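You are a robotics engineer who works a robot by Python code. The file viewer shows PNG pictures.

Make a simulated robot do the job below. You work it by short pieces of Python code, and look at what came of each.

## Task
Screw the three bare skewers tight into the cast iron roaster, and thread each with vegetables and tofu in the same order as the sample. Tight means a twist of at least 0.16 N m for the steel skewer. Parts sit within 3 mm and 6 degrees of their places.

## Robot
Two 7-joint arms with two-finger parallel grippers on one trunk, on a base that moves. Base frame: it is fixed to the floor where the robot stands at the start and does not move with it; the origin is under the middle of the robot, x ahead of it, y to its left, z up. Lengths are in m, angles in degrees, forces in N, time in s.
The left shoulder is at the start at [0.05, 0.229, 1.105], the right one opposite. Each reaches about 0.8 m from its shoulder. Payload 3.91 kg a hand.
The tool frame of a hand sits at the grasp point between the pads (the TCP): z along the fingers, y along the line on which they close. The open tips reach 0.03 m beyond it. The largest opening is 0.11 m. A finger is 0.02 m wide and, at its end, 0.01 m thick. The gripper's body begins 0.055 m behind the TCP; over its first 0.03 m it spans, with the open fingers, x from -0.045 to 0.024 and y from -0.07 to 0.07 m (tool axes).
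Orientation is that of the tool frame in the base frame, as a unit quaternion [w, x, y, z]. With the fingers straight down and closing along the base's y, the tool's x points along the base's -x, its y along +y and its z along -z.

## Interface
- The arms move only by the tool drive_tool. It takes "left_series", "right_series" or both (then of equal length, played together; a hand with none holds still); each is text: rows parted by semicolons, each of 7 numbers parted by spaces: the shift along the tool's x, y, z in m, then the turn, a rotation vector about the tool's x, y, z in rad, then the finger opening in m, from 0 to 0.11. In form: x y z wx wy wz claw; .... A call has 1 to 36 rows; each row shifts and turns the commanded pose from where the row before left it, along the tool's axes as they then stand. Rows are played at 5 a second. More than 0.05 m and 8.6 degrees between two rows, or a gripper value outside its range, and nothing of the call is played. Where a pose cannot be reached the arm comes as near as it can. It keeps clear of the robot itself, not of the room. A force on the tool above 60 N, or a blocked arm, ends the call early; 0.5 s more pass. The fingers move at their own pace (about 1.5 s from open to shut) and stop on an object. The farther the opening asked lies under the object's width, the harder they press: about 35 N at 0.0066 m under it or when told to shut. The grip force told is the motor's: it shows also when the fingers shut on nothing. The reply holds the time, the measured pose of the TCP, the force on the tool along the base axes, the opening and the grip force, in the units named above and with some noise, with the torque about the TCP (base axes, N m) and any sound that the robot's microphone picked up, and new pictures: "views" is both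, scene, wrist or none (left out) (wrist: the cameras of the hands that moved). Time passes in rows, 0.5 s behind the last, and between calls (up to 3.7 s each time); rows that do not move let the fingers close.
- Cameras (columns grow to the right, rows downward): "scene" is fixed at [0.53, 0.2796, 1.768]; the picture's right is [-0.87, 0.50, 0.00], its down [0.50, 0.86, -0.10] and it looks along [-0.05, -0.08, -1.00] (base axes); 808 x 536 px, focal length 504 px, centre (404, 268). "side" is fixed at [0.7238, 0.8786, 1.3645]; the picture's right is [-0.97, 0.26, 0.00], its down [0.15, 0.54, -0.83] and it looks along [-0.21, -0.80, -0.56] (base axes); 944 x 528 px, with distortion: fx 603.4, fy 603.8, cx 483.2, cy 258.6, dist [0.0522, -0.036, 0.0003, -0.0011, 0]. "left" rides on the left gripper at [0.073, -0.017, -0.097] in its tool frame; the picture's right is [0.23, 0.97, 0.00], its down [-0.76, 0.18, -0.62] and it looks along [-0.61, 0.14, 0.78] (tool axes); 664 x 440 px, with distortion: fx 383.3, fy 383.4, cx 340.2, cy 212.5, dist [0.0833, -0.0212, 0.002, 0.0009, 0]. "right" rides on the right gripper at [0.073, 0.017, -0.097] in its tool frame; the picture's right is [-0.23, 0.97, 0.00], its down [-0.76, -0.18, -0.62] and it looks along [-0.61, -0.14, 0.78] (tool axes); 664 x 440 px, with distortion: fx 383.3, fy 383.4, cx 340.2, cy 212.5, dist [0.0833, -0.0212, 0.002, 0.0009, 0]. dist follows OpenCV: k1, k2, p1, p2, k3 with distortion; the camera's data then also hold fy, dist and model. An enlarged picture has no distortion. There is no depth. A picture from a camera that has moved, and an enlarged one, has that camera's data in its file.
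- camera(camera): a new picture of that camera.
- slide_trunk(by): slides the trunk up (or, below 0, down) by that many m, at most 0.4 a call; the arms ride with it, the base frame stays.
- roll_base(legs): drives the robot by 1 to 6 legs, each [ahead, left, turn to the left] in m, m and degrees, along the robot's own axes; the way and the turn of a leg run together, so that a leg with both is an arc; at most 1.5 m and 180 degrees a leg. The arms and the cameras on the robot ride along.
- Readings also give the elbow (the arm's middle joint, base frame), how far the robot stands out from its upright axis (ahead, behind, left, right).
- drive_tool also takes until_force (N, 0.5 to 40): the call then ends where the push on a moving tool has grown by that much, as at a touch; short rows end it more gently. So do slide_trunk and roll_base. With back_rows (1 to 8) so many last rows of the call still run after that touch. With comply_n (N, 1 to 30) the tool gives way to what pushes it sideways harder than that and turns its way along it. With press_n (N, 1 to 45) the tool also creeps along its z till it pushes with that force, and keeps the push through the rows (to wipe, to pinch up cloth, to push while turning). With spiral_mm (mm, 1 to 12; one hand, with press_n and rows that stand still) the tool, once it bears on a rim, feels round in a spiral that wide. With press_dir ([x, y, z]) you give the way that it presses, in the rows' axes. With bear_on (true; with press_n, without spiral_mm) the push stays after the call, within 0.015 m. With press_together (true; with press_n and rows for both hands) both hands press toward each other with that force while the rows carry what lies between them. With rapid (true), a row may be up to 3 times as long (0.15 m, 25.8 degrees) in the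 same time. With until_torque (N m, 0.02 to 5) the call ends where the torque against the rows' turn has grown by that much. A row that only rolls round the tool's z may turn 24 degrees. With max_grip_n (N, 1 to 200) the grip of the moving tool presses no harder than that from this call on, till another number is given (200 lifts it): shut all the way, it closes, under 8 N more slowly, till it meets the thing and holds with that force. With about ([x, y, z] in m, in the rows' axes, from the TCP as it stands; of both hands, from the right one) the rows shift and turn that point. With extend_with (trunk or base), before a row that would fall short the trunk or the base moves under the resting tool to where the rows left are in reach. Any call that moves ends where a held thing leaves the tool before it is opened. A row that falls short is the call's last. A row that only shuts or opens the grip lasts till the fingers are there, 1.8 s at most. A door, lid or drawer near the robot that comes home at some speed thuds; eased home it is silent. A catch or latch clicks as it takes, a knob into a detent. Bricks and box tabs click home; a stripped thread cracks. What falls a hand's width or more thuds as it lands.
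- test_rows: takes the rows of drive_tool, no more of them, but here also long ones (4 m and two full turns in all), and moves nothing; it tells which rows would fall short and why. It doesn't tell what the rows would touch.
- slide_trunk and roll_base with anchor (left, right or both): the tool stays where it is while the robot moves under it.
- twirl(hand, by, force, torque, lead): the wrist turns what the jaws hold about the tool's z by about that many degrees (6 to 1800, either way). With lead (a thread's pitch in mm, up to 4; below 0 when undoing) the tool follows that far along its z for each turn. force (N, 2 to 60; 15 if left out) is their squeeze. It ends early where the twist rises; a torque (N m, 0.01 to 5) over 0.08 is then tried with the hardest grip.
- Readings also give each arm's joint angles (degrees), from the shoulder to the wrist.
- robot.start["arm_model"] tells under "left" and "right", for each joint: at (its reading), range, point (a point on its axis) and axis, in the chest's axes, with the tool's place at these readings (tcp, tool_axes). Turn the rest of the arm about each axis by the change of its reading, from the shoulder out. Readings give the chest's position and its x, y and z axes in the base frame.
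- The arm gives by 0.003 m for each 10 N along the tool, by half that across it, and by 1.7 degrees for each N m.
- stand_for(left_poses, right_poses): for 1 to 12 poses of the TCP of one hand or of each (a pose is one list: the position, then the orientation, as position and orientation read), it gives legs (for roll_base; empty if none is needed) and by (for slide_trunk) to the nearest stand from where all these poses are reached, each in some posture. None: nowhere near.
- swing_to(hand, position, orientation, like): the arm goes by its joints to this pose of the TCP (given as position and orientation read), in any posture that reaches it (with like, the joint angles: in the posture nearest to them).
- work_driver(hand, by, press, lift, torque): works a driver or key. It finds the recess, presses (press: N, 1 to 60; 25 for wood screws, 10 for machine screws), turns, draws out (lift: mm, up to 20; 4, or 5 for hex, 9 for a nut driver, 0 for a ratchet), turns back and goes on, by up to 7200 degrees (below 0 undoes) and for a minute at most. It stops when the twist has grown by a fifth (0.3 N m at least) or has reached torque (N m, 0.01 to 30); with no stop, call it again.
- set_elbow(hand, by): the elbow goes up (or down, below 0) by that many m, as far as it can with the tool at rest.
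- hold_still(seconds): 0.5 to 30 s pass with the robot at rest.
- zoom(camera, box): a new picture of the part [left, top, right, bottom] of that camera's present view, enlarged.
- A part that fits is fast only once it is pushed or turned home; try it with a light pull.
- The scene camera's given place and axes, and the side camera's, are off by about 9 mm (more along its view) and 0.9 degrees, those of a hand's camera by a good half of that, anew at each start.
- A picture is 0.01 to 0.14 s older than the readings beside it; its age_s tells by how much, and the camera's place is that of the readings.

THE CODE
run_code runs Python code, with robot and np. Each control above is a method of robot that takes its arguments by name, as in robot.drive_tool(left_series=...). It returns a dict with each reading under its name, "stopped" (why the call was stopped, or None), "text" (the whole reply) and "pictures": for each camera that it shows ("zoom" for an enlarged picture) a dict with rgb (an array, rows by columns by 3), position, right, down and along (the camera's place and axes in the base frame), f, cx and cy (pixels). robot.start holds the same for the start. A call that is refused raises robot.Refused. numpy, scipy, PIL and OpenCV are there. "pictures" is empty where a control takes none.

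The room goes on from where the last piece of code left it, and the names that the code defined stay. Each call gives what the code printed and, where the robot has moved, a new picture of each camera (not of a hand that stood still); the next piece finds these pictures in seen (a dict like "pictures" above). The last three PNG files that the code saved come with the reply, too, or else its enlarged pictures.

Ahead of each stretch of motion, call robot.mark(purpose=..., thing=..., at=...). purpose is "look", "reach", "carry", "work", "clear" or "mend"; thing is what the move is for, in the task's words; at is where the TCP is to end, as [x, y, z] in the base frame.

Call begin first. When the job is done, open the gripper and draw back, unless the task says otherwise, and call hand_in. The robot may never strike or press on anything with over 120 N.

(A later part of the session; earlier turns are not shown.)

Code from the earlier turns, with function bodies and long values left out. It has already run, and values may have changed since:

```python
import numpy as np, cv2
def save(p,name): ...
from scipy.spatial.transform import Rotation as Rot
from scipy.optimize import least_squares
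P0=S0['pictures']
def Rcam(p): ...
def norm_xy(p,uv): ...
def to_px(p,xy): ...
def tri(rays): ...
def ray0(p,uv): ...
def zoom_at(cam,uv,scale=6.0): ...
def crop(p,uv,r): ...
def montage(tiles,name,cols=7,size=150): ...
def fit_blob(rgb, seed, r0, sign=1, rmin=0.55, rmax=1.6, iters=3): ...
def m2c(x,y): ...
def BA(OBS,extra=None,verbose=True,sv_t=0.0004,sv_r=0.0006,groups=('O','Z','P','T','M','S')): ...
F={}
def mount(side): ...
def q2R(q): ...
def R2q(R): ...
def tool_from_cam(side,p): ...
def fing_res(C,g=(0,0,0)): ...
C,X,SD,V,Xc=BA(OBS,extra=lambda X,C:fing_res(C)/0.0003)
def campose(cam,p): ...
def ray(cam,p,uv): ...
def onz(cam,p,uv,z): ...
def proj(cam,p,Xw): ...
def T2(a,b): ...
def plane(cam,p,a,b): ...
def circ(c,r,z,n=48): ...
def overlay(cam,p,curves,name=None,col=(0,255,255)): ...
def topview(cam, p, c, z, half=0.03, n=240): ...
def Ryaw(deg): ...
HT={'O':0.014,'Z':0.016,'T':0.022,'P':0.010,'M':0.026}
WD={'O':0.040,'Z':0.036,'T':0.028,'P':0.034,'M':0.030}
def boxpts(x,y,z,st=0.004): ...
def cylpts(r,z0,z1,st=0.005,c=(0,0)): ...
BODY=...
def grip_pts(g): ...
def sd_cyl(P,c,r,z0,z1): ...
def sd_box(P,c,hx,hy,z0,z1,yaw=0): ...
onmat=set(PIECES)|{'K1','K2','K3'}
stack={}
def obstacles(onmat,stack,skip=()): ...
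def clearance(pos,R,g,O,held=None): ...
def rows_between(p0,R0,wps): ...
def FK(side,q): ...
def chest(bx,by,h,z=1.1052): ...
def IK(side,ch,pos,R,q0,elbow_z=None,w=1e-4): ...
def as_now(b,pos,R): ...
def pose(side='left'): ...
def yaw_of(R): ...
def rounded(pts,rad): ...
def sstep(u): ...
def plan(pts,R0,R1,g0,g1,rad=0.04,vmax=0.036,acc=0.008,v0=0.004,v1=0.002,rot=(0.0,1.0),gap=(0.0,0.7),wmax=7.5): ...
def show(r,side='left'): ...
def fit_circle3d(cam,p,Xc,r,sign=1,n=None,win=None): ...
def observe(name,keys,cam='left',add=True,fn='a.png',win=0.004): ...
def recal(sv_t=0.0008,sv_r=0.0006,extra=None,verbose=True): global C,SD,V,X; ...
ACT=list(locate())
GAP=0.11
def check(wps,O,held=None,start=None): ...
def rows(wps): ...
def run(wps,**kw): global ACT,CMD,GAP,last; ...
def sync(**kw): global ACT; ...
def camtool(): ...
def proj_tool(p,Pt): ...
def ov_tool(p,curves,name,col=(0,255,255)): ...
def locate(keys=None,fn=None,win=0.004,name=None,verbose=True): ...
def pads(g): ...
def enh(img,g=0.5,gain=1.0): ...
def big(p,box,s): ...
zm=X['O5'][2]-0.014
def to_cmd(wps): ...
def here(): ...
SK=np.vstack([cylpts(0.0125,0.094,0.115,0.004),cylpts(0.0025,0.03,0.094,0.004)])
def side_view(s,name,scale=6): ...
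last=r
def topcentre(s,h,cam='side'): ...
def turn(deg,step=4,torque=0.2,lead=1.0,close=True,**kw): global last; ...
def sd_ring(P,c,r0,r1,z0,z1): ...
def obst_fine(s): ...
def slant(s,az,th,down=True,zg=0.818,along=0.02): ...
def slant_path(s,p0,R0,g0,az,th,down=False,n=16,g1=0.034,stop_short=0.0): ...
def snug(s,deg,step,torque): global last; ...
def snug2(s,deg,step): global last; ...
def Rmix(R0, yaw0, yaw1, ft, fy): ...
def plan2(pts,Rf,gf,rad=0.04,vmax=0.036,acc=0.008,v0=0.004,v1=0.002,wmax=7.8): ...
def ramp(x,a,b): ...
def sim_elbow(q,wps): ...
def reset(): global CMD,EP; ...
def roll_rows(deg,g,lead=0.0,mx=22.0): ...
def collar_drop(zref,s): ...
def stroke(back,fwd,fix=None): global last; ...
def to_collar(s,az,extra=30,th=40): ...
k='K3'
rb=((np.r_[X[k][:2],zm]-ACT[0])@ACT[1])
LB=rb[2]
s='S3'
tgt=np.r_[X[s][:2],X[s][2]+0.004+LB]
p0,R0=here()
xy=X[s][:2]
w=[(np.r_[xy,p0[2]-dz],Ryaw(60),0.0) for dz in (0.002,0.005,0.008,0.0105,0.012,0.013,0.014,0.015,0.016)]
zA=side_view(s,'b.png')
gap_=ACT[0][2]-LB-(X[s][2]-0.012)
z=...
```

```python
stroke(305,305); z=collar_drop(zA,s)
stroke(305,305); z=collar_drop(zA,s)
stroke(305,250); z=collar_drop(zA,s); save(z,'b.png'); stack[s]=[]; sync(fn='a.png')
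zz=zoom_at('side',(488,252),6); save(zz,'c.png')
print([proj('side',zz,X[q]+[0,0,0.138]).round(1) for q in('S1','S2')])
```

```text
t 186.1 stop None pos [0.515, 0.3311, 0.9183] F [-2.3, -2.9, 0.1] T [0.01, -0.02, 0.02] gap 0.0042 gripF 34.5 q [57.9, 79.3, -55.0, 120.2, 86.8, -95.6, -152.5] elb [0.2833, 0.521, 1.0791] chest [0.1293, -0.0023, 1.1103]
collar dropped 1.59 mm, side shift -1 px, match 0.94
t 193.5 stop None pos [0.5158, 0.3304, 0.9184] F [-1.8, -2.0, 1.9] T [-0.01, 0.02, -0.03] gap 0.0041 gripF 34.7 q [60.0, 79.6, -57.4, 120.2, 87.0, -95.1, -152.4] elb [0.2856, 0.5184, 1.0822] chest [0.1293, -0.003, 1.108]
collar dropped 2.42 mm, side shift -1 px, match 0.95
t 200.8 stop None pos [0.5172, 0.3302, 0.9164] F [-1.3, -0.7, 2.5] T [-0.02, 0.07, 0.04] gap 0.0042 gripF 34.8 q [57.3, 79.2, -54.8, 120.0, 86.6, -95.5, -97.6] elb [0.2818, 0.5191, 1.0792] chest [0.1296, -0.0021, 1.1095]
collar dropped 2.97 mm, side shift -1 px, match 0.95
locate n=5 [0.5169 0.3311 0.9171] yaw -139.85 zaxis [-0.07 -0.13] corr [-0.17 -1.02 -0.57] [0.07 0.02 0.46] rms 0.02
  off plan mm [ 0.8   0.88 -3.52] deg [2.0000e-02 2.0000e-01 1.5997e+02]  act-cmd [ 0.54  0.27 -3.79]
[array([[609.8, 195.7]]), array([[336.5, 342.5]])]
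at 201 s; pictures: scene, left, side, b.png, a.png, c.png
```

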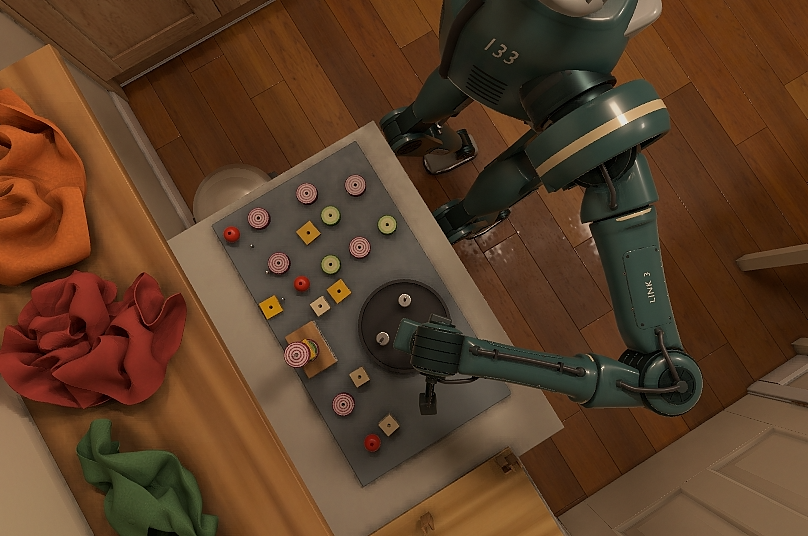

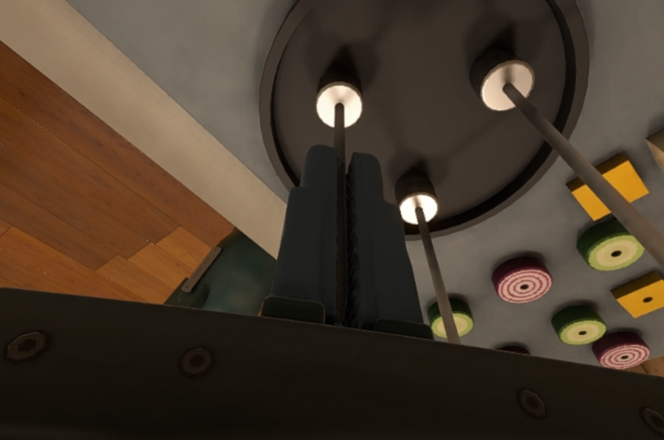

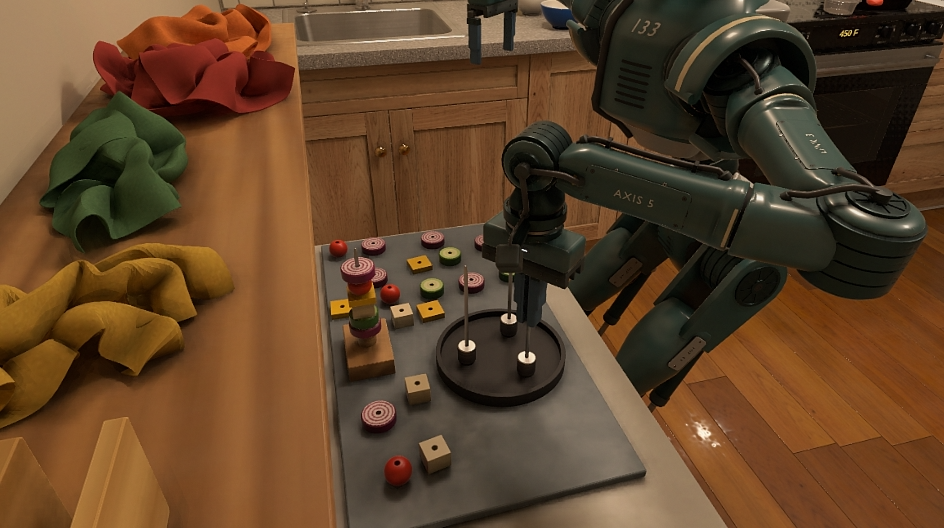

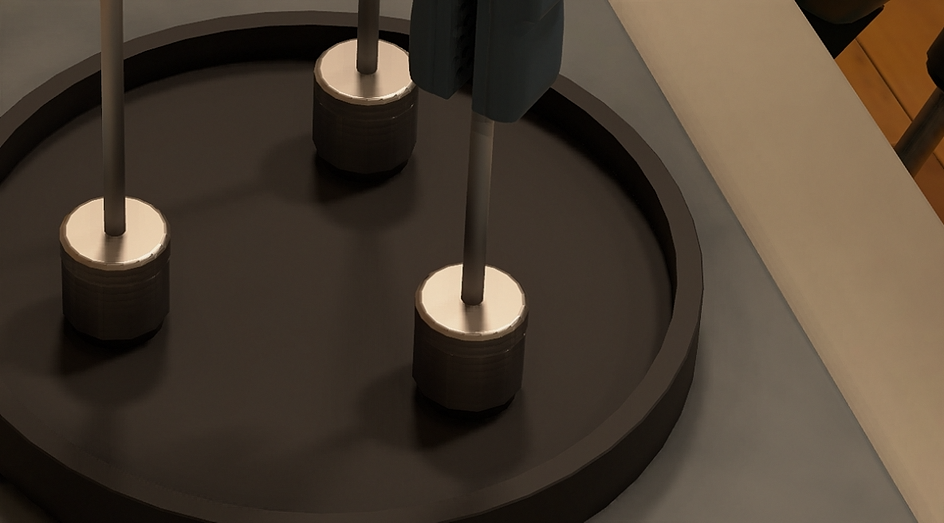

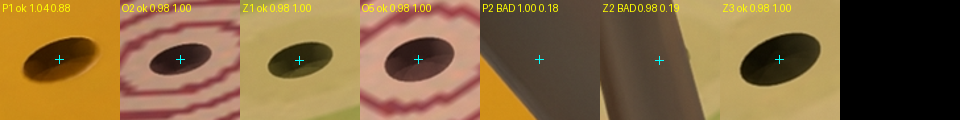

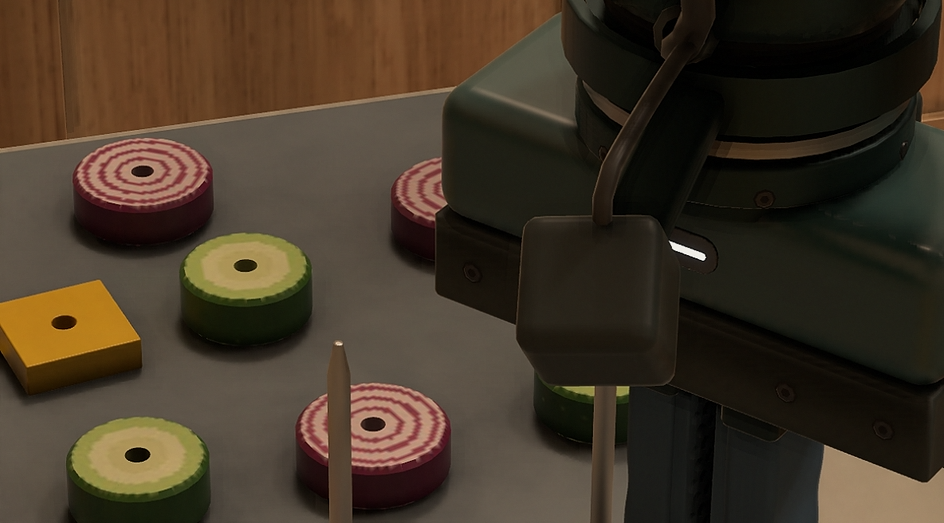

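```python
for q in('S1','S2','S3'): X[q]=X[q]+[-0.0004,0,0]
EP=np.zeros(3); w=to_collar(s,128,extra=0); O=obst_fine(s); ck=check(w[1:],O); print(len(w),ck); tr=robot.test_rows(left_series=rows(w))['text']; print(tr)
for (q,e),(p,R,g) in list(zip(sim_elbow(last['left_joint angles'],w),w))[::3]: print(p.round(3),q.round(0),e.round(2),[(round(d,3),k) for d,k in clearance(p,R,g,O)[:3]],round(sd_cyl(BODY@R.T+p,*O[s][1]).min(),3))
if 'every row' in tr and ck[0][0]>0.003:
    robot.mark(purpose='reach',thing='collar of the third skewer, to tighten it',at=[float(v) for v in slant(s,128,40,True)[0]])
    run(w); sync(fn='a.png'); z=side_view(s,'b.png',3)
    print(((np.r_[X[s][:2],0.818]-ACT[0])@ACT[1]*1000).round(2))
    zl=zoom_at('left',(340,170),3); zl['rgb']=enh(zl['rgb'],.6,1.2); ov_tool(zl,[(circ(X[s],0.0125,h)-ACT[0])@ACT[1] for h in (0.803,0.824)]+[(np.array([np.r_[X[s][:2],0.824],np.r_[X[s][:2],0.87]])-ACT[0])@ACT[1]],'c.png')
```

```text
22 [(0.0033, 'S3', 3), (0.0045, 'collar', 17), (0.0124, 'floor', 19), (0.0197, 'S2', 0)]
every row is in reach
[0.517 0.331 0.917] [ 58.  79. -54. 120.  87. -96. -98.] [0.28 0.52 1.07] [(0.004, 'S3'), (0.019, 'S2'), (0.033, 'S1')] 0.018
[0.517 0.331 0.917] [ 58.  79. -54. 120.  87. -96. -51.] [0.28 0.52 1.07] [(0.004, 'S3'), (0.022, 'S2'), (0.038, 'S1')] 0.018
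[0.516 0.332 0.917] [ 57.  81. -54. 120.  88. -94. -24.] [0.28 0.52 1.08] [(0.004, 'S3'), (0.037, 'S1'), (0.038, 'S2')] 0.019
[0.513 0.34  0.915] [ 54.  90. -55. 122.  94. -78. -27.] [0.23 0.53 1.1 ] [(0.007, 'S3'), (0.054, 'S2'), (0.054, 'S1')] 0.019
[0.508 0.345 0.901] [ 52. 101. -63. 123. 104. -54. -36.] [0.19 0.53 1.14] [(0.011, 'S3'), (0.045, 'collar'), (0.059, 'rim')] 0.014
[0.506 0.344 0.877] [ 52. 104. -73. 122. 114. -38. -46.] [0.18 0.53 1.14] [(0.01, 'S3'), (0.023, 'collar'), (0.038, 'rim')] 0.01
[0.507 0.341 0.854] [ 51. 102. -78. 121. 117. -31. -52.] [0.18 0.53 1.14] [(0.005, 'collar'), (0.011, 'S3'), (0.023, 'rim')] 0.011
[0.508 0.34  0.841] [ 50. 101. -79. 120. 117. -30. -53.] [0.19 0.53 1.13] [(0.005, 'collar'), (0.01, 'S3'), (0.012, 'floor')] 0.01
t 205.8 stop None pos [0.5079, 0.3403, 0.8396] F [0.2, 0.0, -0.5] T [-0.02, -0.01, 0.03] gap 0.0337 gripF 0.0 q [51.8, 100.6, -81.4, 119.5, 116.7, -29.3, -52.9] elb [0.1874, 0.5334, 1.1292] chest [0.1291, -0.0015, 1.1067]
locate n=1 [0.5068 0.3416 0.8406] yaw -51.94 zaxis [ 22.73 -29.07] corr [-0.01  0.28 -0.36] [0.01 0.02 0.02] rms 0.00
  off plan mm [-1.38  1.31 -0.76] deg [-0.09 -0.03  0.06]  act-cmd [-1.38  1.31 -0.76]
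[ 3.26  0.28 26.75]
at 206 s; pictures: scene, left, side, a.png, b.png, c.png
```

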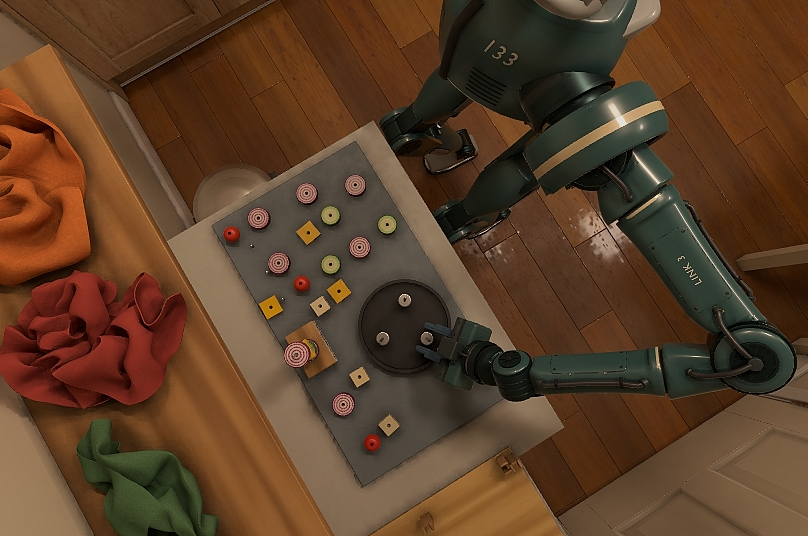

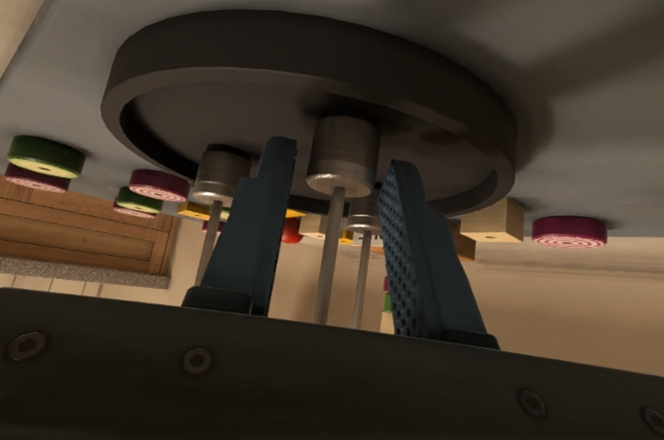

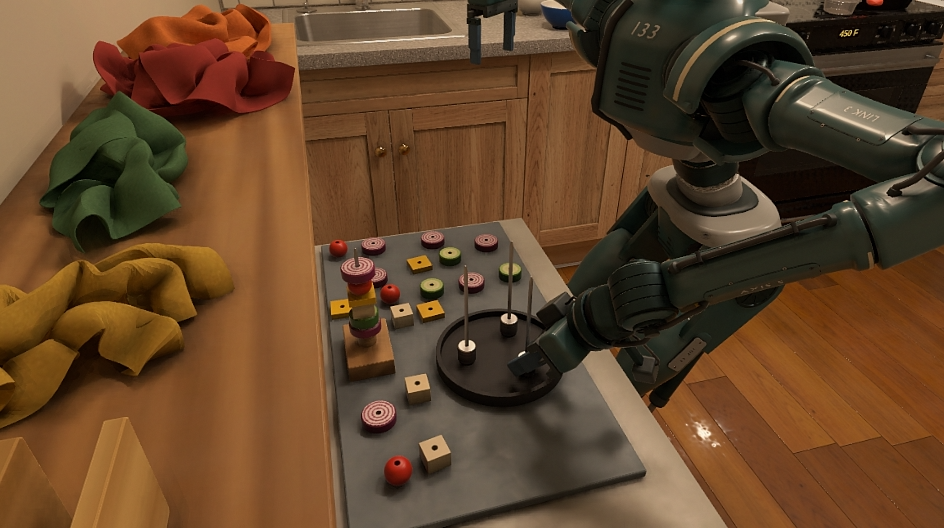

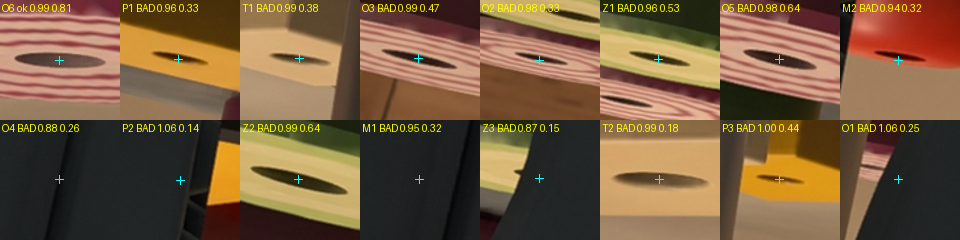

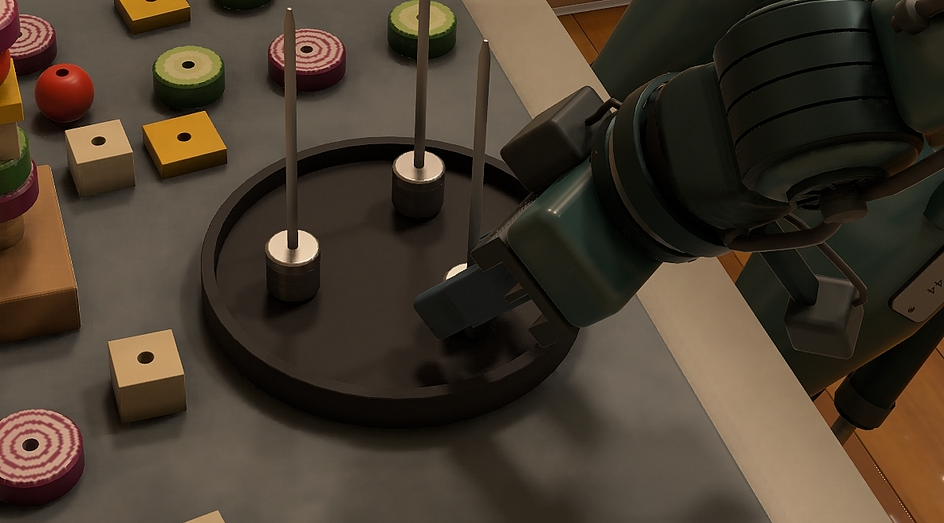

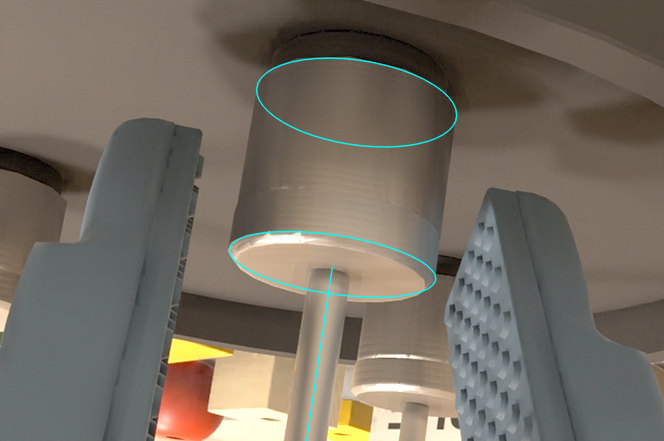

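```python
ACT[0]=ACT[0]+[0.0003,-0.0004,0]; reset(); p0,R0=ACT; p1=np.r_[X[s][:2],0.818]-0.02*R0[:,2]
w=[(p0+(p1-p0)*t,R0,0.034-0.004*t) for t in (0.4,0.8,1)]+[(p1,R0,0.0)]
run(w); RA=R0.copy()
if np.linalg.norm(last['left_contact_force'])<6:
    robot.mark(purpose='work',thing='screw the third skewer tight',at=[float(v) for v in p1])
    r=snug(s,17,1.0,0.32)
z=side_view(s,'b.png',4)
```

```text
t 207.2 stop None pos [0.5091, 0.34, 0.832] F [0.1, 0.0, -0.3] T [0.02, 0.01, 0.01] gap 0.0238 gripF 35.1 q [51.3, 99.7, -82.0, 118.9, 116.4, -28.4, -53.2] elb [0.191, 0.5337, 1.1285] chest [0.1291, -0.0015, 1.1067]
t 212.9 stop None pos [0.5114, 0.3412, 0.8345] F [-0.6, -1.1, -0.6] T [-0.03, -0.04, 0.3] gap 0.0238 gripF 35.5 q [54.2, 95.3, -81.4, 110.7, 126.8, -42.9, -74.5] elb [0.2081, 0.5326, 1.1161] chest [0.129, -0.0015, 1.1067]
axis torque 0.312
at 213 s; pictures: scene, left, side, b.png
```

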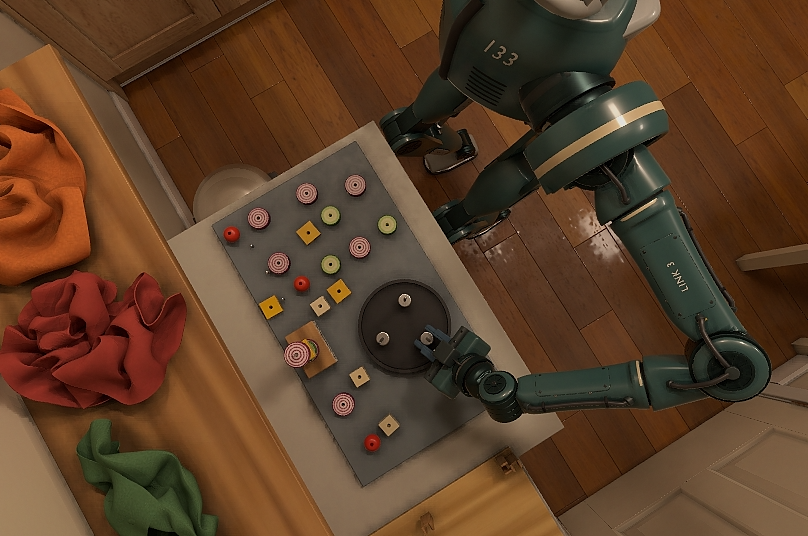

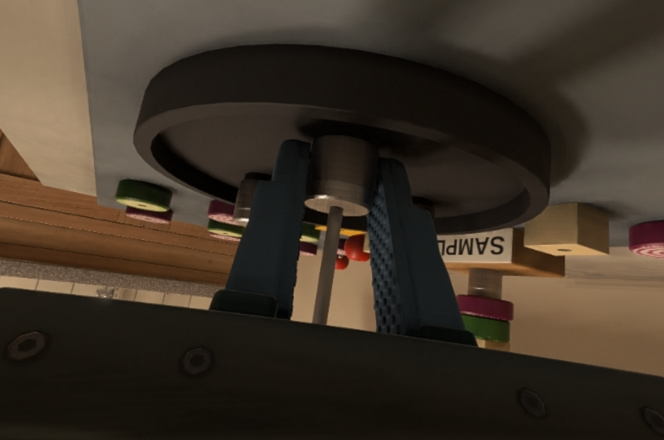

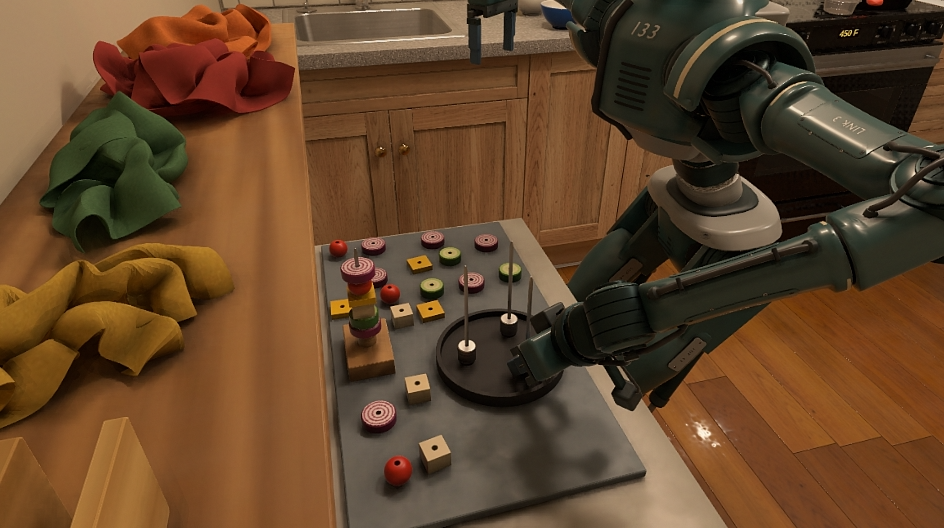

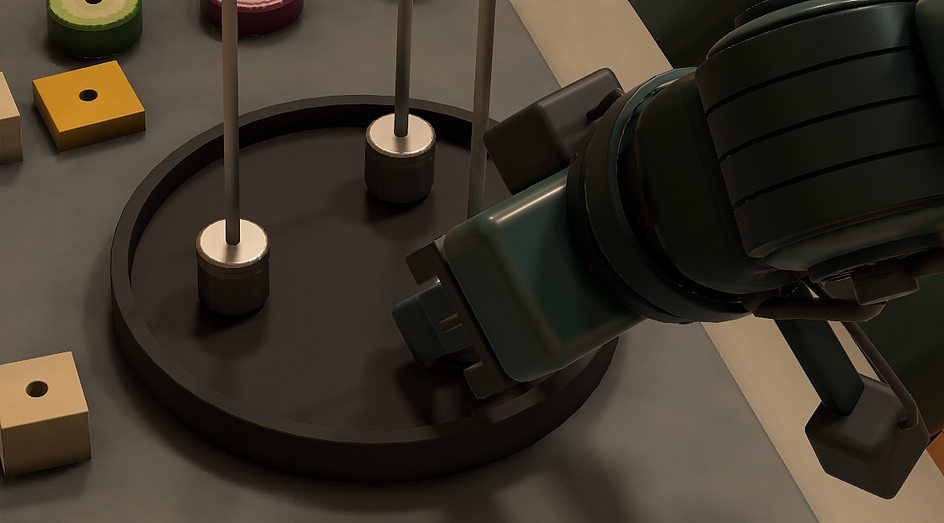

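```python
tiles=[];TZ={}
for cam in('scene','side'):
    for q in('S1','S2','S3'):
        T=X[q]+[0,0,0.138]; z=zoom_at(cam,proj(cam,P0[cam],T)[0],6); c=proj(cam,z,T)[0]; img,off=crop(z,c,20); TZ[cam,q]=(z,off); tiles.append((cam+q,enh(img,.7,1.1),[c-off]))
montage(tiles,'a.png',cols=3,size=328)
z=zoom_at('scene',(404,326),6); overlay('scene',z,[circ(X[q],0.0125,0.823) for q in('S1','S2','S3')],'b.png')
```

```text
at 213 s; pictures: a.png, b.png
```

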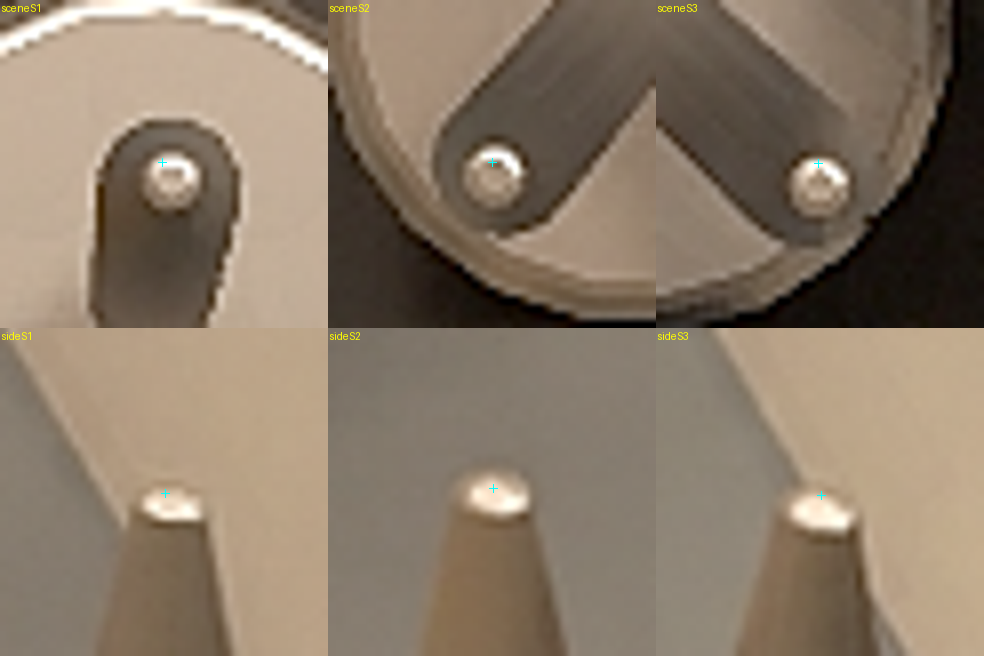

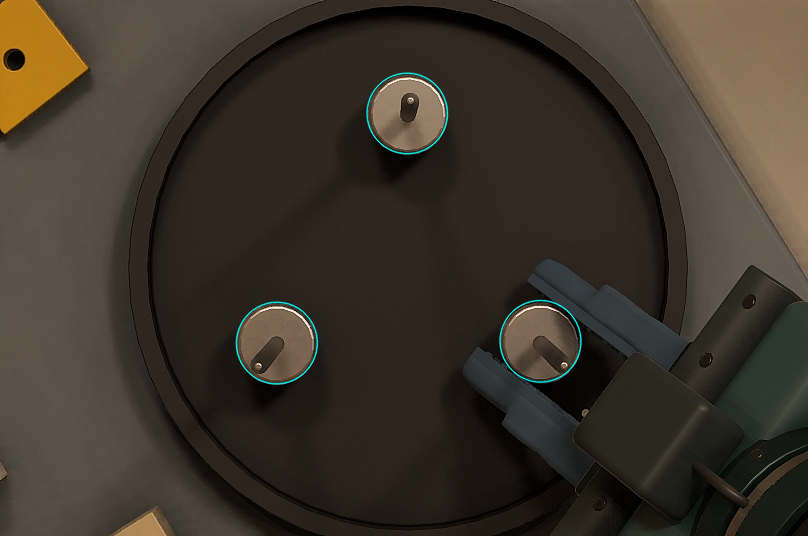

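```python
TIP={}
for q,a,b in [('S1',(172,181),(171,175)),('S2',(165,176),(165,164)),('S3',(163,186),(165,180))]:
    rs=[]
    for cam,uv in(('scene',a),('side',b)):
        z,off=TZ[cam,q]; rs.append(ray(cam,z,(np.array(uv)+.5)/8-.5+off))
    TIP[q],e=tri(rs); print(q,TIP[q].round(4),np.round(e[0],5),((TIP[q]-X[q])*1000).round(2))
    X[q]=np.r_[TIP[q][:2],X[q][2]]
RC=(X['S1']+X['S2']+X['S3'])/3
BODY=np.vstack([boxpts((-.024,.024),(-.07,.07),(-.10,-.055),0.006),boxpts((-.047,-.02),(-.02,.02),(-.105,-.055),0.006),cylpts(0.042,-.15,-.10,0.008),cylpts(0.05,-.228,-.15,0.012),
   boxpts((.062,.104),(-.038,.002),(-.128,-.086),0.007),boxpts((.03,.07),(-.025,0),(-.125,-.10),0.008)])
TIPH={'O':0.003,'Z':0.003,'T':0.003,'P':0.0025,'M':0.004}
OPEN={k:WD[k]+0.012 for k in WD}
def held_pts(t):
    zb=0.03+TIPH[t]; r=WD[t]/2
    return boxpts((-r,r),(-r,r),(zb-HT[t],zb),0.004) if t in'TP' else cylpts(r,zb-HT[t],zb,0.004)
def pathclear(wps,O,held=None,start=None):
    seq=([start] if start else [])+wps; worst={}
    for a,b in zip(seq[:-1],seq[1:]):
        n=max(1,int(np.ceil(np.linalg.norm(b[0]-a[0])/0.012)))
        for t in np.arange(1,n+1)/n:
            R=a[1]@Rot.from_rotvec(t*Rot.from_matrix(a[1].T@b[1]).as_rotvec()).as_matrix(); pos=a[0]+(b[0]-a[0])*t
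            P=grip_pts(a[2]+(b[2]-a[2])*t); P=(P if held is None else np.vstack([P,held]))@R.T+pos; zmin=P[:,2].min()
            for k,(f,ar) in O.items():
                ztop=ar[3] if f is sd_cyl else ar[4]
                if ztop<zmin-0.04 or (k!='shelf' and np.hypot(*(np.array(ar[0][:2])-pos[:2]))>0.22): continue
                Q=P[P[:,2]<ztop+0.04]; d=float(f(Q,*ar).min())
                if d<worst.get(k,1): worst[k]=d
    return sorted((round(v,4),k) for k,v in worst.items())
def grasp_pose(k,yaw,tilt=0):
    R=Ryaw(yaw)@Rot.from_euler('y',-tilt,degrees=True).as_matrix()
    t=k[0]; return np.r_[X[k][:2],zm+TIPH[t]+0.03],R
k='O6'
Rz=Rot.from_euler('z',-17,degrees=True).as_matrix(); R0=Rz@RA; p0=np.r_[X['S3'][:2],0.818]-0.02*R0[:,2]; CMD=[p0.copy(),R0.copy()]; EP=np.zeros(3); print(p0,pose()[0],yaw_of(R0))
y0=yaw_of(R0); u=-R0[:,2]*[1,1,0]; u/=np.linalg.norm(u); O=obst_fine('S3'); O.pop(k); O.pop('mat')
for yaw in(-25,-10,0,15):
  for off in [(-0.035,0.02),(-0.035,0.0)]:
    pg,Rg=grasp_pose(k,yaw); via=pg[:2]+off
    pts=[p0,p0+u*0.022+[0,0,0.05],np.r_[p0[:2]+u[:2]*0.085+[0.02,0],0.935],np.r_[via+[-0.03,0.04],0.925],np.r_[via,0.862],np.r_[pg[:2],0.856],pg+[0,0,0.015]]
    w=[(p0,R0,0.034)]+plan2(pts,lambda x,L:Rmix(R0,y0,yaw,ramp(x,0.06,0.2),ramp(x,0.12,L-0.05)),lambda x,L:0.034+0.018*ramp(x,0.1,L-0.06),rad=[0.05,0.05,0.05,0.03,0.012],vmax=0.03)
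    print(yaw,off,len(w),pathclear(w[3:],O)[:6])
```

```text
S1 [0.5151 0.2495 0.9531] 1e-05 [5.0000e-02 6.9000e-01 1.3813e+02]
S2 [0.5862 0.289  0.9531] 5e-05 [  0.15   0.4  138.19]
S3 [0.5164 0.3308 0.9531] 6e-05 [  0.31   0.67 138.13]
[0.51174568 0.34283967 0.83330003] [0.51150662 0.34237948 0.83328474] -68.94260395201897
-25 (-0.035, 0.02) 19 [(0.0093, 'shelf'), (0.0141, 'T2'), (0.0158, 'S3'), (0.0218, 'sample'), (0.0266, 'M3'), (0.0291, 'T3')]
-25 (-0.035, 0.0) 19 [(0.009, 'shelf'), (0.0138, 'T2'), (0.0159, 'S3'), (0.0218, 'sample'), (0.0321, 'collar'), (0.0361, 'T3')]
-10 (-0.035, 0.02) 20 [(0.0091, 'shelf'), (0.0162, 'S3'), (0.0172, 'T2'), (0.0233, 'sample'), (0.0249, 'T3'), (0.0275, 'M3')]
-10 (-0.035, 0.0) 20 [(0.0089, 'shelf'), (0.0163, 'S3'), (0.0173, 'T2'), (0.0222, 'sample'), (0.0332, 'T3'), (0.0335, 'collar')]
0 (-0.035, 0.02) 21 [(0.0091, 'shelf'), (0.0162, 'S3'), (0.0186, 'T2'), (0.0237, 'T3'), (0.0249, 'sample'), (0.0267, 'M3')]
0 (-0.035, 0.0) 21 [(0.0088, 'shelf'), (0.0164, 'S3'), (0.0187, 'T2'), (0.0249, 'sample'), (0.0271, 'S2'), (0.0329, 'T3')]
15 (-0.035, 0.02) 23 [(0.0093, 'shelf'), (0.0159, 'S3'), (0.0188, 'S2'), (0.0213, 'sample'), (0.0225, 'T2'), (0.0247, 'T3')]
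15 (-0.035, 0.0) 23 [(0.0079, 'S2'), (0.0089, 'shelf'), (0.0161, 'S3'), (0.0213, 'sample'), (0.0216, 'T2'), (0.0327, 'collar')]
at 213 s; pictures: none, as the robot has not moved
```

```python
Xs,e=tri([ray('scene',F['b'],(199,164)),ray('side',F['a'],(446,92))]); print('shelf top corner',Xs,e)
c,d=ray('scene',F['b'],(234,192)); print(c+d*(Xs[0]-c[0])/d[0])
zz=zoom_at('scene',(245,385),6); overlay('scene',zz,[np.array([[Xs[0],0.1,h],[Xs[0],0.25,h],[Xs[0],0.4,h]]) for h in (Xs[2],1.10,1.07)],'a.png')
pg,Rg=grasp_pose(k,-10); via=pg[:2]+(-0.035,0.015)
pts=[p0,p0+u*0.022+[0,0,0.05],np.r_[p0[:2]+u[:2]*0.085+[0.02,0],0.935],np.r_[via+[-0.03,0.04],0.915],np.r_[via,0.856],np.r_[pg[:2],0.847],pg+[0,0,0.012]]
w=[(p0,R0,0.034)]+plan2(pts,lambda x,L:Rmix(R0,y0,-10,ramp(x,0.06,0.2),ramp(x,0.12,L-0.05)),lambda x,L:0.034+0.018*ramp(x,0.1,L-0.06),rad=[0.05,0.05,0.05,0.03,0.012],vmax=0.03)
print(len(w),pathclear(w[3:],O)[:6],robot.test_rows(left_series=rows(w))['text'])
for (q,e),(p,R,g) in list(zip(sim_elbow(last['left_joint angles'],w),w))[::2]: print(p.round(3),q.round(0),e.round(2),[(round(d,3),k) for d,k in clearance(p,R,g,O)[:3]])
```

```text
shelf top corner [ 0.75121569 -0.28255681  1.11836905] [np.float64(0.00011974335987623677), np.float64(0.00011974335987653208)]
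[ 0.75121569 -0.282076    1.10124215]
20 [(0.0105, 'T2'), (0.0156, 'shelf'), (0.016, 'S3'), (0.0205, 'T3'), (0.0233, 'sample'), (0.0265, 'M3')] every row is in reach
[0.512 0.343 0.833] [ 54.  95. -81. 110. 127. -44. -75.] [0.21 0.53 1.11] [(0.004, 'floor'), (0.004, 'collar'), (0.01, 'S3')]
[0.509 0.352 0.854] [ 56.  98. -80. 111. 128. -47. -75.] [0.2  0.53 1.12] [(0.007, 'collar'), (0.014, 'S3'), (0.018, 'rim')]
[0.504 0.379 0.896] [ 58. 102. -75. 110. 128. -56. -73.] [0.18 0.53 1.13] [(0.024, 'S3'), (0.051, 'collar'), (0.054, 'rim')]
[0.512 0.412 0.926] [ 59. 100. -64. 108. 114. -72. -60.] [0.19 0.53 1.13] [(0.054, 'S3'), (0.089, 'rim'), (0.09, 'collar')]
[0.546 0.419 0.929] [ 62.  89. -60. 105.  97. -84. -42.] [0.24 0.53 1.1 ] [(0.057, 'S3'), (0.09, 'rim'), (0.091, 'collar')]
[0.582 0.416 0.924] [ 66.  77. -60.  97.  86. -96. -27.] [0.3  0.51 1.08] [(0.042, 'S3'), (0.079, 'S2'), (0.083, 'rim')]
[0.623 0.411 0.916] [ 69.  69. -61.  88.  82. -98. -15.] [0.34 0.5  1.07] [(0.054, 'S2'), (0.059, 'S3'), (0.073, 'T3')]
[0.658 0.396 0.894] [ 69.  61. -62.  79.  78. -97.  -1.] [0.37 0.47 1.05] [(0.043, 'shelf'), (0.049, 'M3'), (0.051, 'T3')]
[0.686 0.368 0.856] [ 67.  54. -64.  72.  75. -93.   9.] [0.4  0.45 1.04] [(0.013, 'T2'), (0.018, 'shelf'), (0.02, 'T3')]
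[0.712 0.356 0.841] [ 69.  47. -65.  64.  73. -91.   7.] [0.42 0.42 1.03] [(0.022, 'T2'), (0.024, 'sample'), (0.026, 'shelf')]
at 213 s; pictures: scene, side, a.png
```

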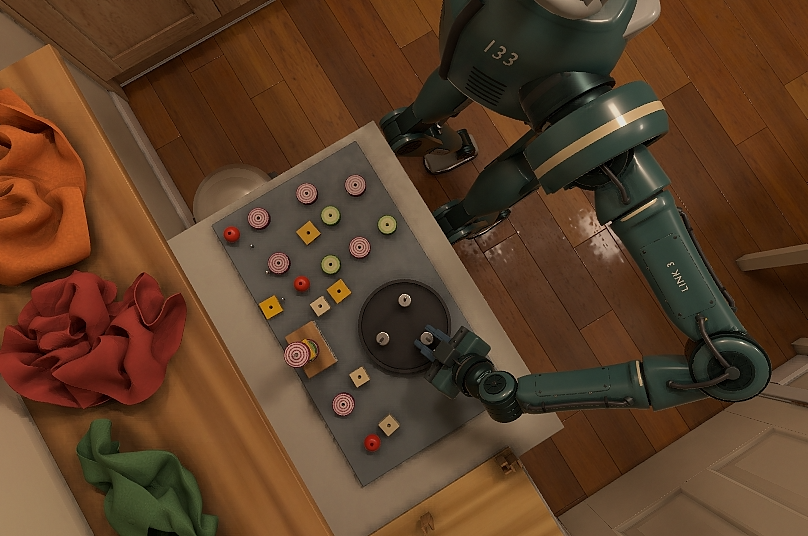

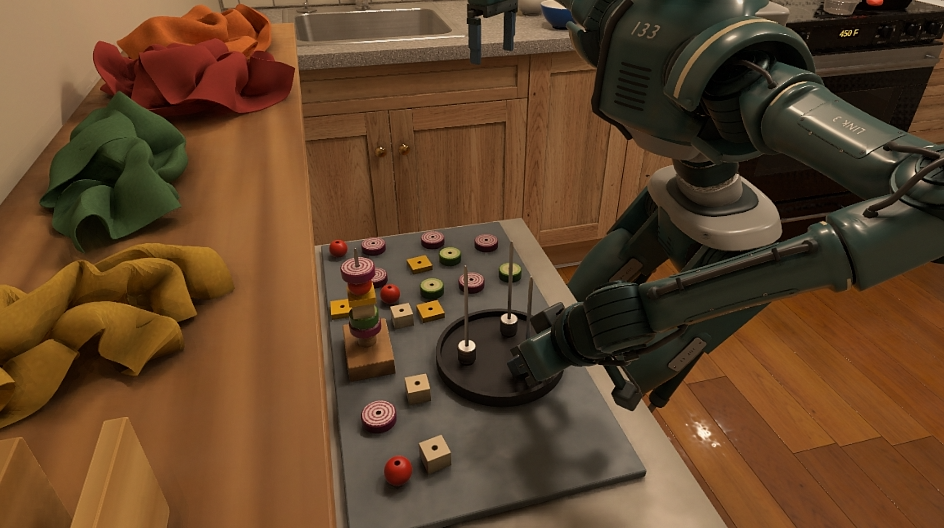

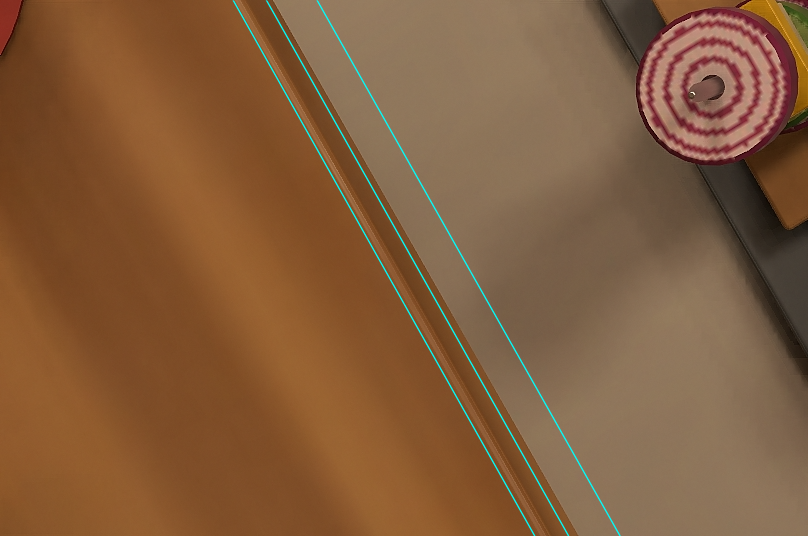

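```python
def locate(keys=None,fn=None,win=0.003,name=None,verbose=True,prior=True):
    keys=keys if keys is not None else [k for k in onmat if k[0]!='K']
    new=observe(name or 'tmp',keys,add=False,fn=fn,win=win)
    p=robot.camera(camera='left')['pictures']['left']; c0,R0=campose('left',p); tc,Rmc=camtool()
    XY=np.array([o['xy'] for o in new]).reshape(-1,2); XW=np.array([X[o['k']] for o in new]).reshape(-1,3)
    pr=np.array(last['left_position'])
    def f(x):
        R=Rot.from_rotvec(x[3:]).as_matrix()@R0; Xc=(XW-c0-x[:3])@R; pos=c0+x[:3]-R@Rmc.T@tc
        return np.r_[((Xc[:,:2]/Xc[:,2:]-XY)*Xc[:,2:]/0.00007).ravel(),x[:3]/0.0007,x[3:]/0.0012,(pos-pr)/0.0007]
    s_=least_squares(f,np.zeros(6),x_scale=0.001,loss='soft_l1',f_scale=2); x=s_.x
    c=c0+x[:3]; R=Rot.from_rotvec(x[3:]).as_matrix()@R0@Rmc.T; pos=c-R@tc
    if verbose: print('locate n=%d'%len(new),pos.round(4),'yaw %.2f'%yaw_of(R),'zaxis',np.degrees(R[:2,2]).round(2),'corr',(x[:3]*1000).round(2),np.degrees(x[3:]).round(2),'rms %.2f'%(np.sqrt(np.mean(s_.fun[:-9]**2))*.07 if len(new) else 0))
    return pos,R
robot.mark(purpose='reach',thing='onion slice',at=[float(v) for v in pg])
run(w); sync(fn='a.png'); save(zoom_at('side',(380,380),2.5),'b.png')
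```

```text
t 217.6 stop None pos [0.7128, 0.355, 0.8348] F [0.2, 1.0, 0.7] T [0.0, -0.01, -0.03] gap 0.0516 gripF 0.0 q [67.2, 46.9, -63.9, 63.3, 72.1, -90.8, 6.7] elb [0.4187, 0.4236, 1.0279] chest [0.1291, -0.0014, 1.1066]
locate n=2 [0.7133 0.3548 0.8359] yaw -9.89 zaxis [0.25 0.08] corr [-0.17 -0.48 -0.89] [ 0.03  0.02 -0.08] rms 0.04
  off plan mm [ 0.56 -1.06  0.  ] deg [ 0.08 -0.25  0.11]  act-cmd [ 0.56 -1.06  0.  ]
at 218 s; pictures: scene, left, side, a.png, b.png
```

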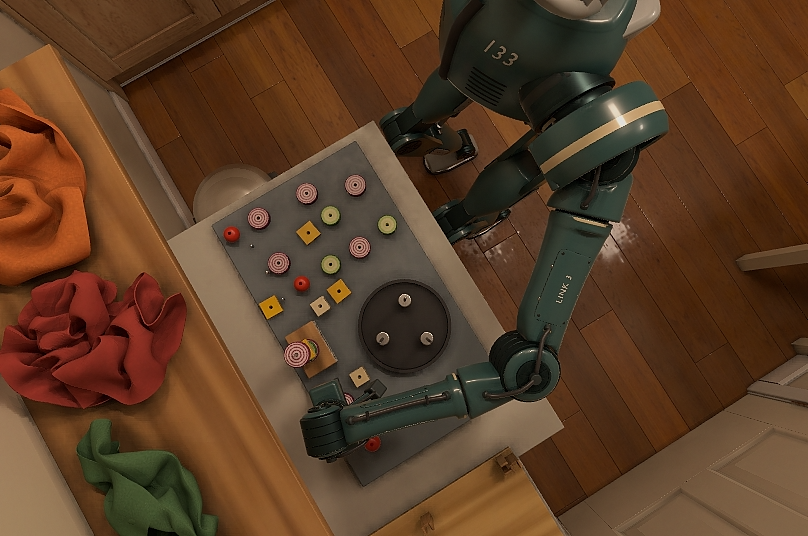

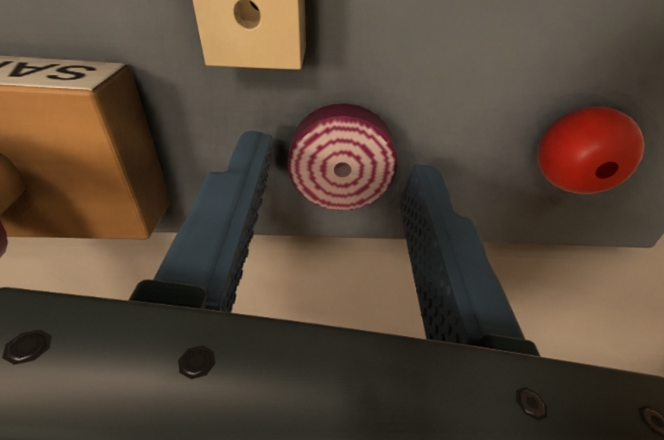

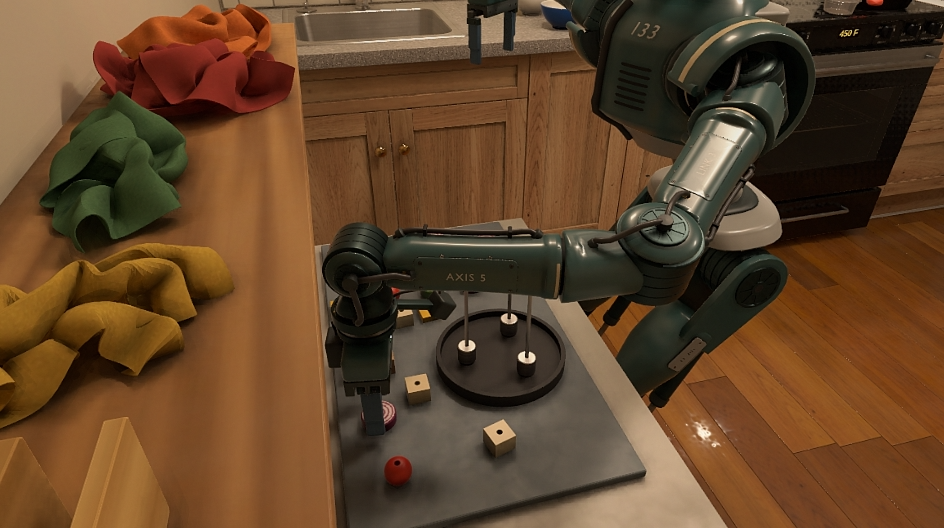

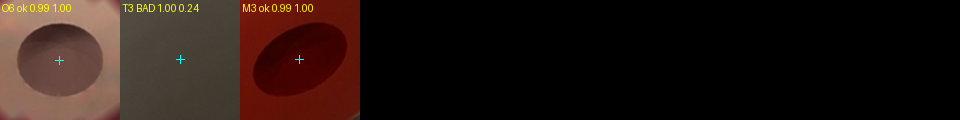

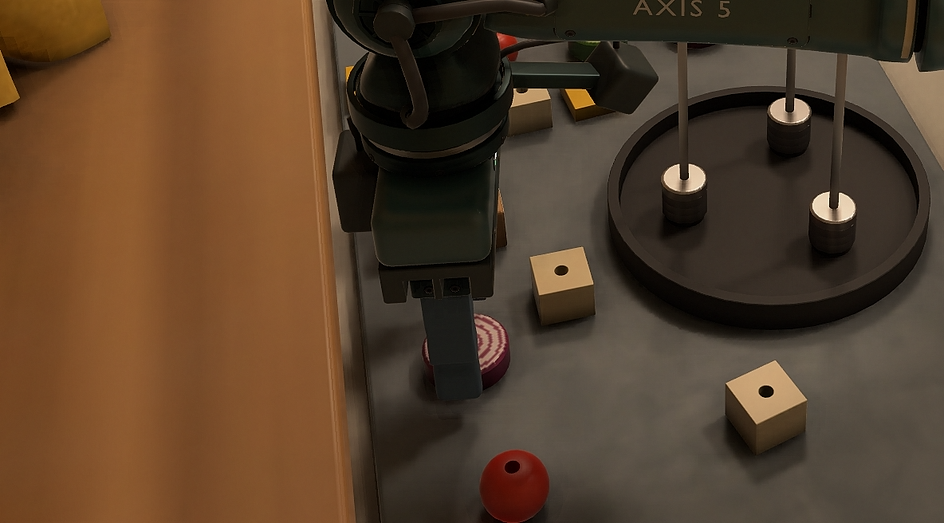

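```python
print(last['text'])
def survey(keys=None,fn='a.png',update=True):
    tiles=[]; out={}
    for k in sorted(keys or onmat):
        res=[]
        for cam in('scene','side'):
            z=zoom_at(cam,proj(cam,P0[cam],X[k])[0],6); q,i=fit_circle3d(cam,z,X[k],0.0034,1,win=0.004)
            ok=i['inl']>0.8 and 0.92<i['k']<1.1 and i['score']>0.12
            if ok: res.append(onz(cam,z,q,X[k][2])-X[k])
            if cam=='scene' : img,off=crop(z,q,70); tiles.append((k+(' ok' if ok else ' ??'),img,[q-off]))
        out[k]=None if not res else res[0]
    if fn: montage(tiles,fn,cols=9,size=110)
    print('survey',{k:(None if v is None else (v[:2]*1000).round(1).tolist()) for k,v in out.items() if v is None or np.linalg.norm(v)>0.0003})
    return out
survey()
z=zoom_at('side',(499,436),6); save(z,'b.png'); print(onz('side',P0['side'],(499,432),X['T3'][2]))
```

```text
time_s: 217.6
left_position: [0.7128, 0.355, 0.8348]
left_orientation: [0.002, 0.086, 0.996, 0.0]
left_contact_force: [0.2, 1.0, 0.7]
left_wrist_torque: [0.0, -0.01, -0.03]
left_finger_gap: 0.0516
left_finger_force: 0.0
left_joint angles: [67.2, 46.9, -63.9, 63.3, 72.1, -90.8, 6.7]
left_elbow: [0.4187, 0.4236, 1.0279]
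right_position: [0.3781, -0.3194, 1.059]
right_orientation: [0.0, 0.413, 0.911, 0.0]
right_contact_force: [0.4, 0.4, 1.0]
right_wrist_torque: [-0.03, 0.0, -0.03]
right_finger_gap: 0.1101
right_finger_force: 0.1
right_joint angles: [118.2, 80.3, -85.0, 134.6, -62.5, 109.2, -75.7]
right_elbow: [0.2022, -0.5386, 1.1422]
left joints allow a turn about the tool's z of: [180.0, -170.0]
trunk travel left (down, up): [-0.327, 0.176]
robot x, y, heading: [0.1286, -0.0033, -4.0]
stands out: [0.605, 0.295, 0.511, 0.593]
chest position: [0.1291, -0.0014, 1.1066]
chest axes: [[0.9977, -0.0676, 0.0001], [0.0676, 0.9977, -0.0001], [-0.0001, 0.0001, 1.0]]
stops so far: 1
survey {'O6': None, 'T3': None}
[0.58250715 0.42881777 0.81271673]
at 218 s; pictures: a.png, b.png
```

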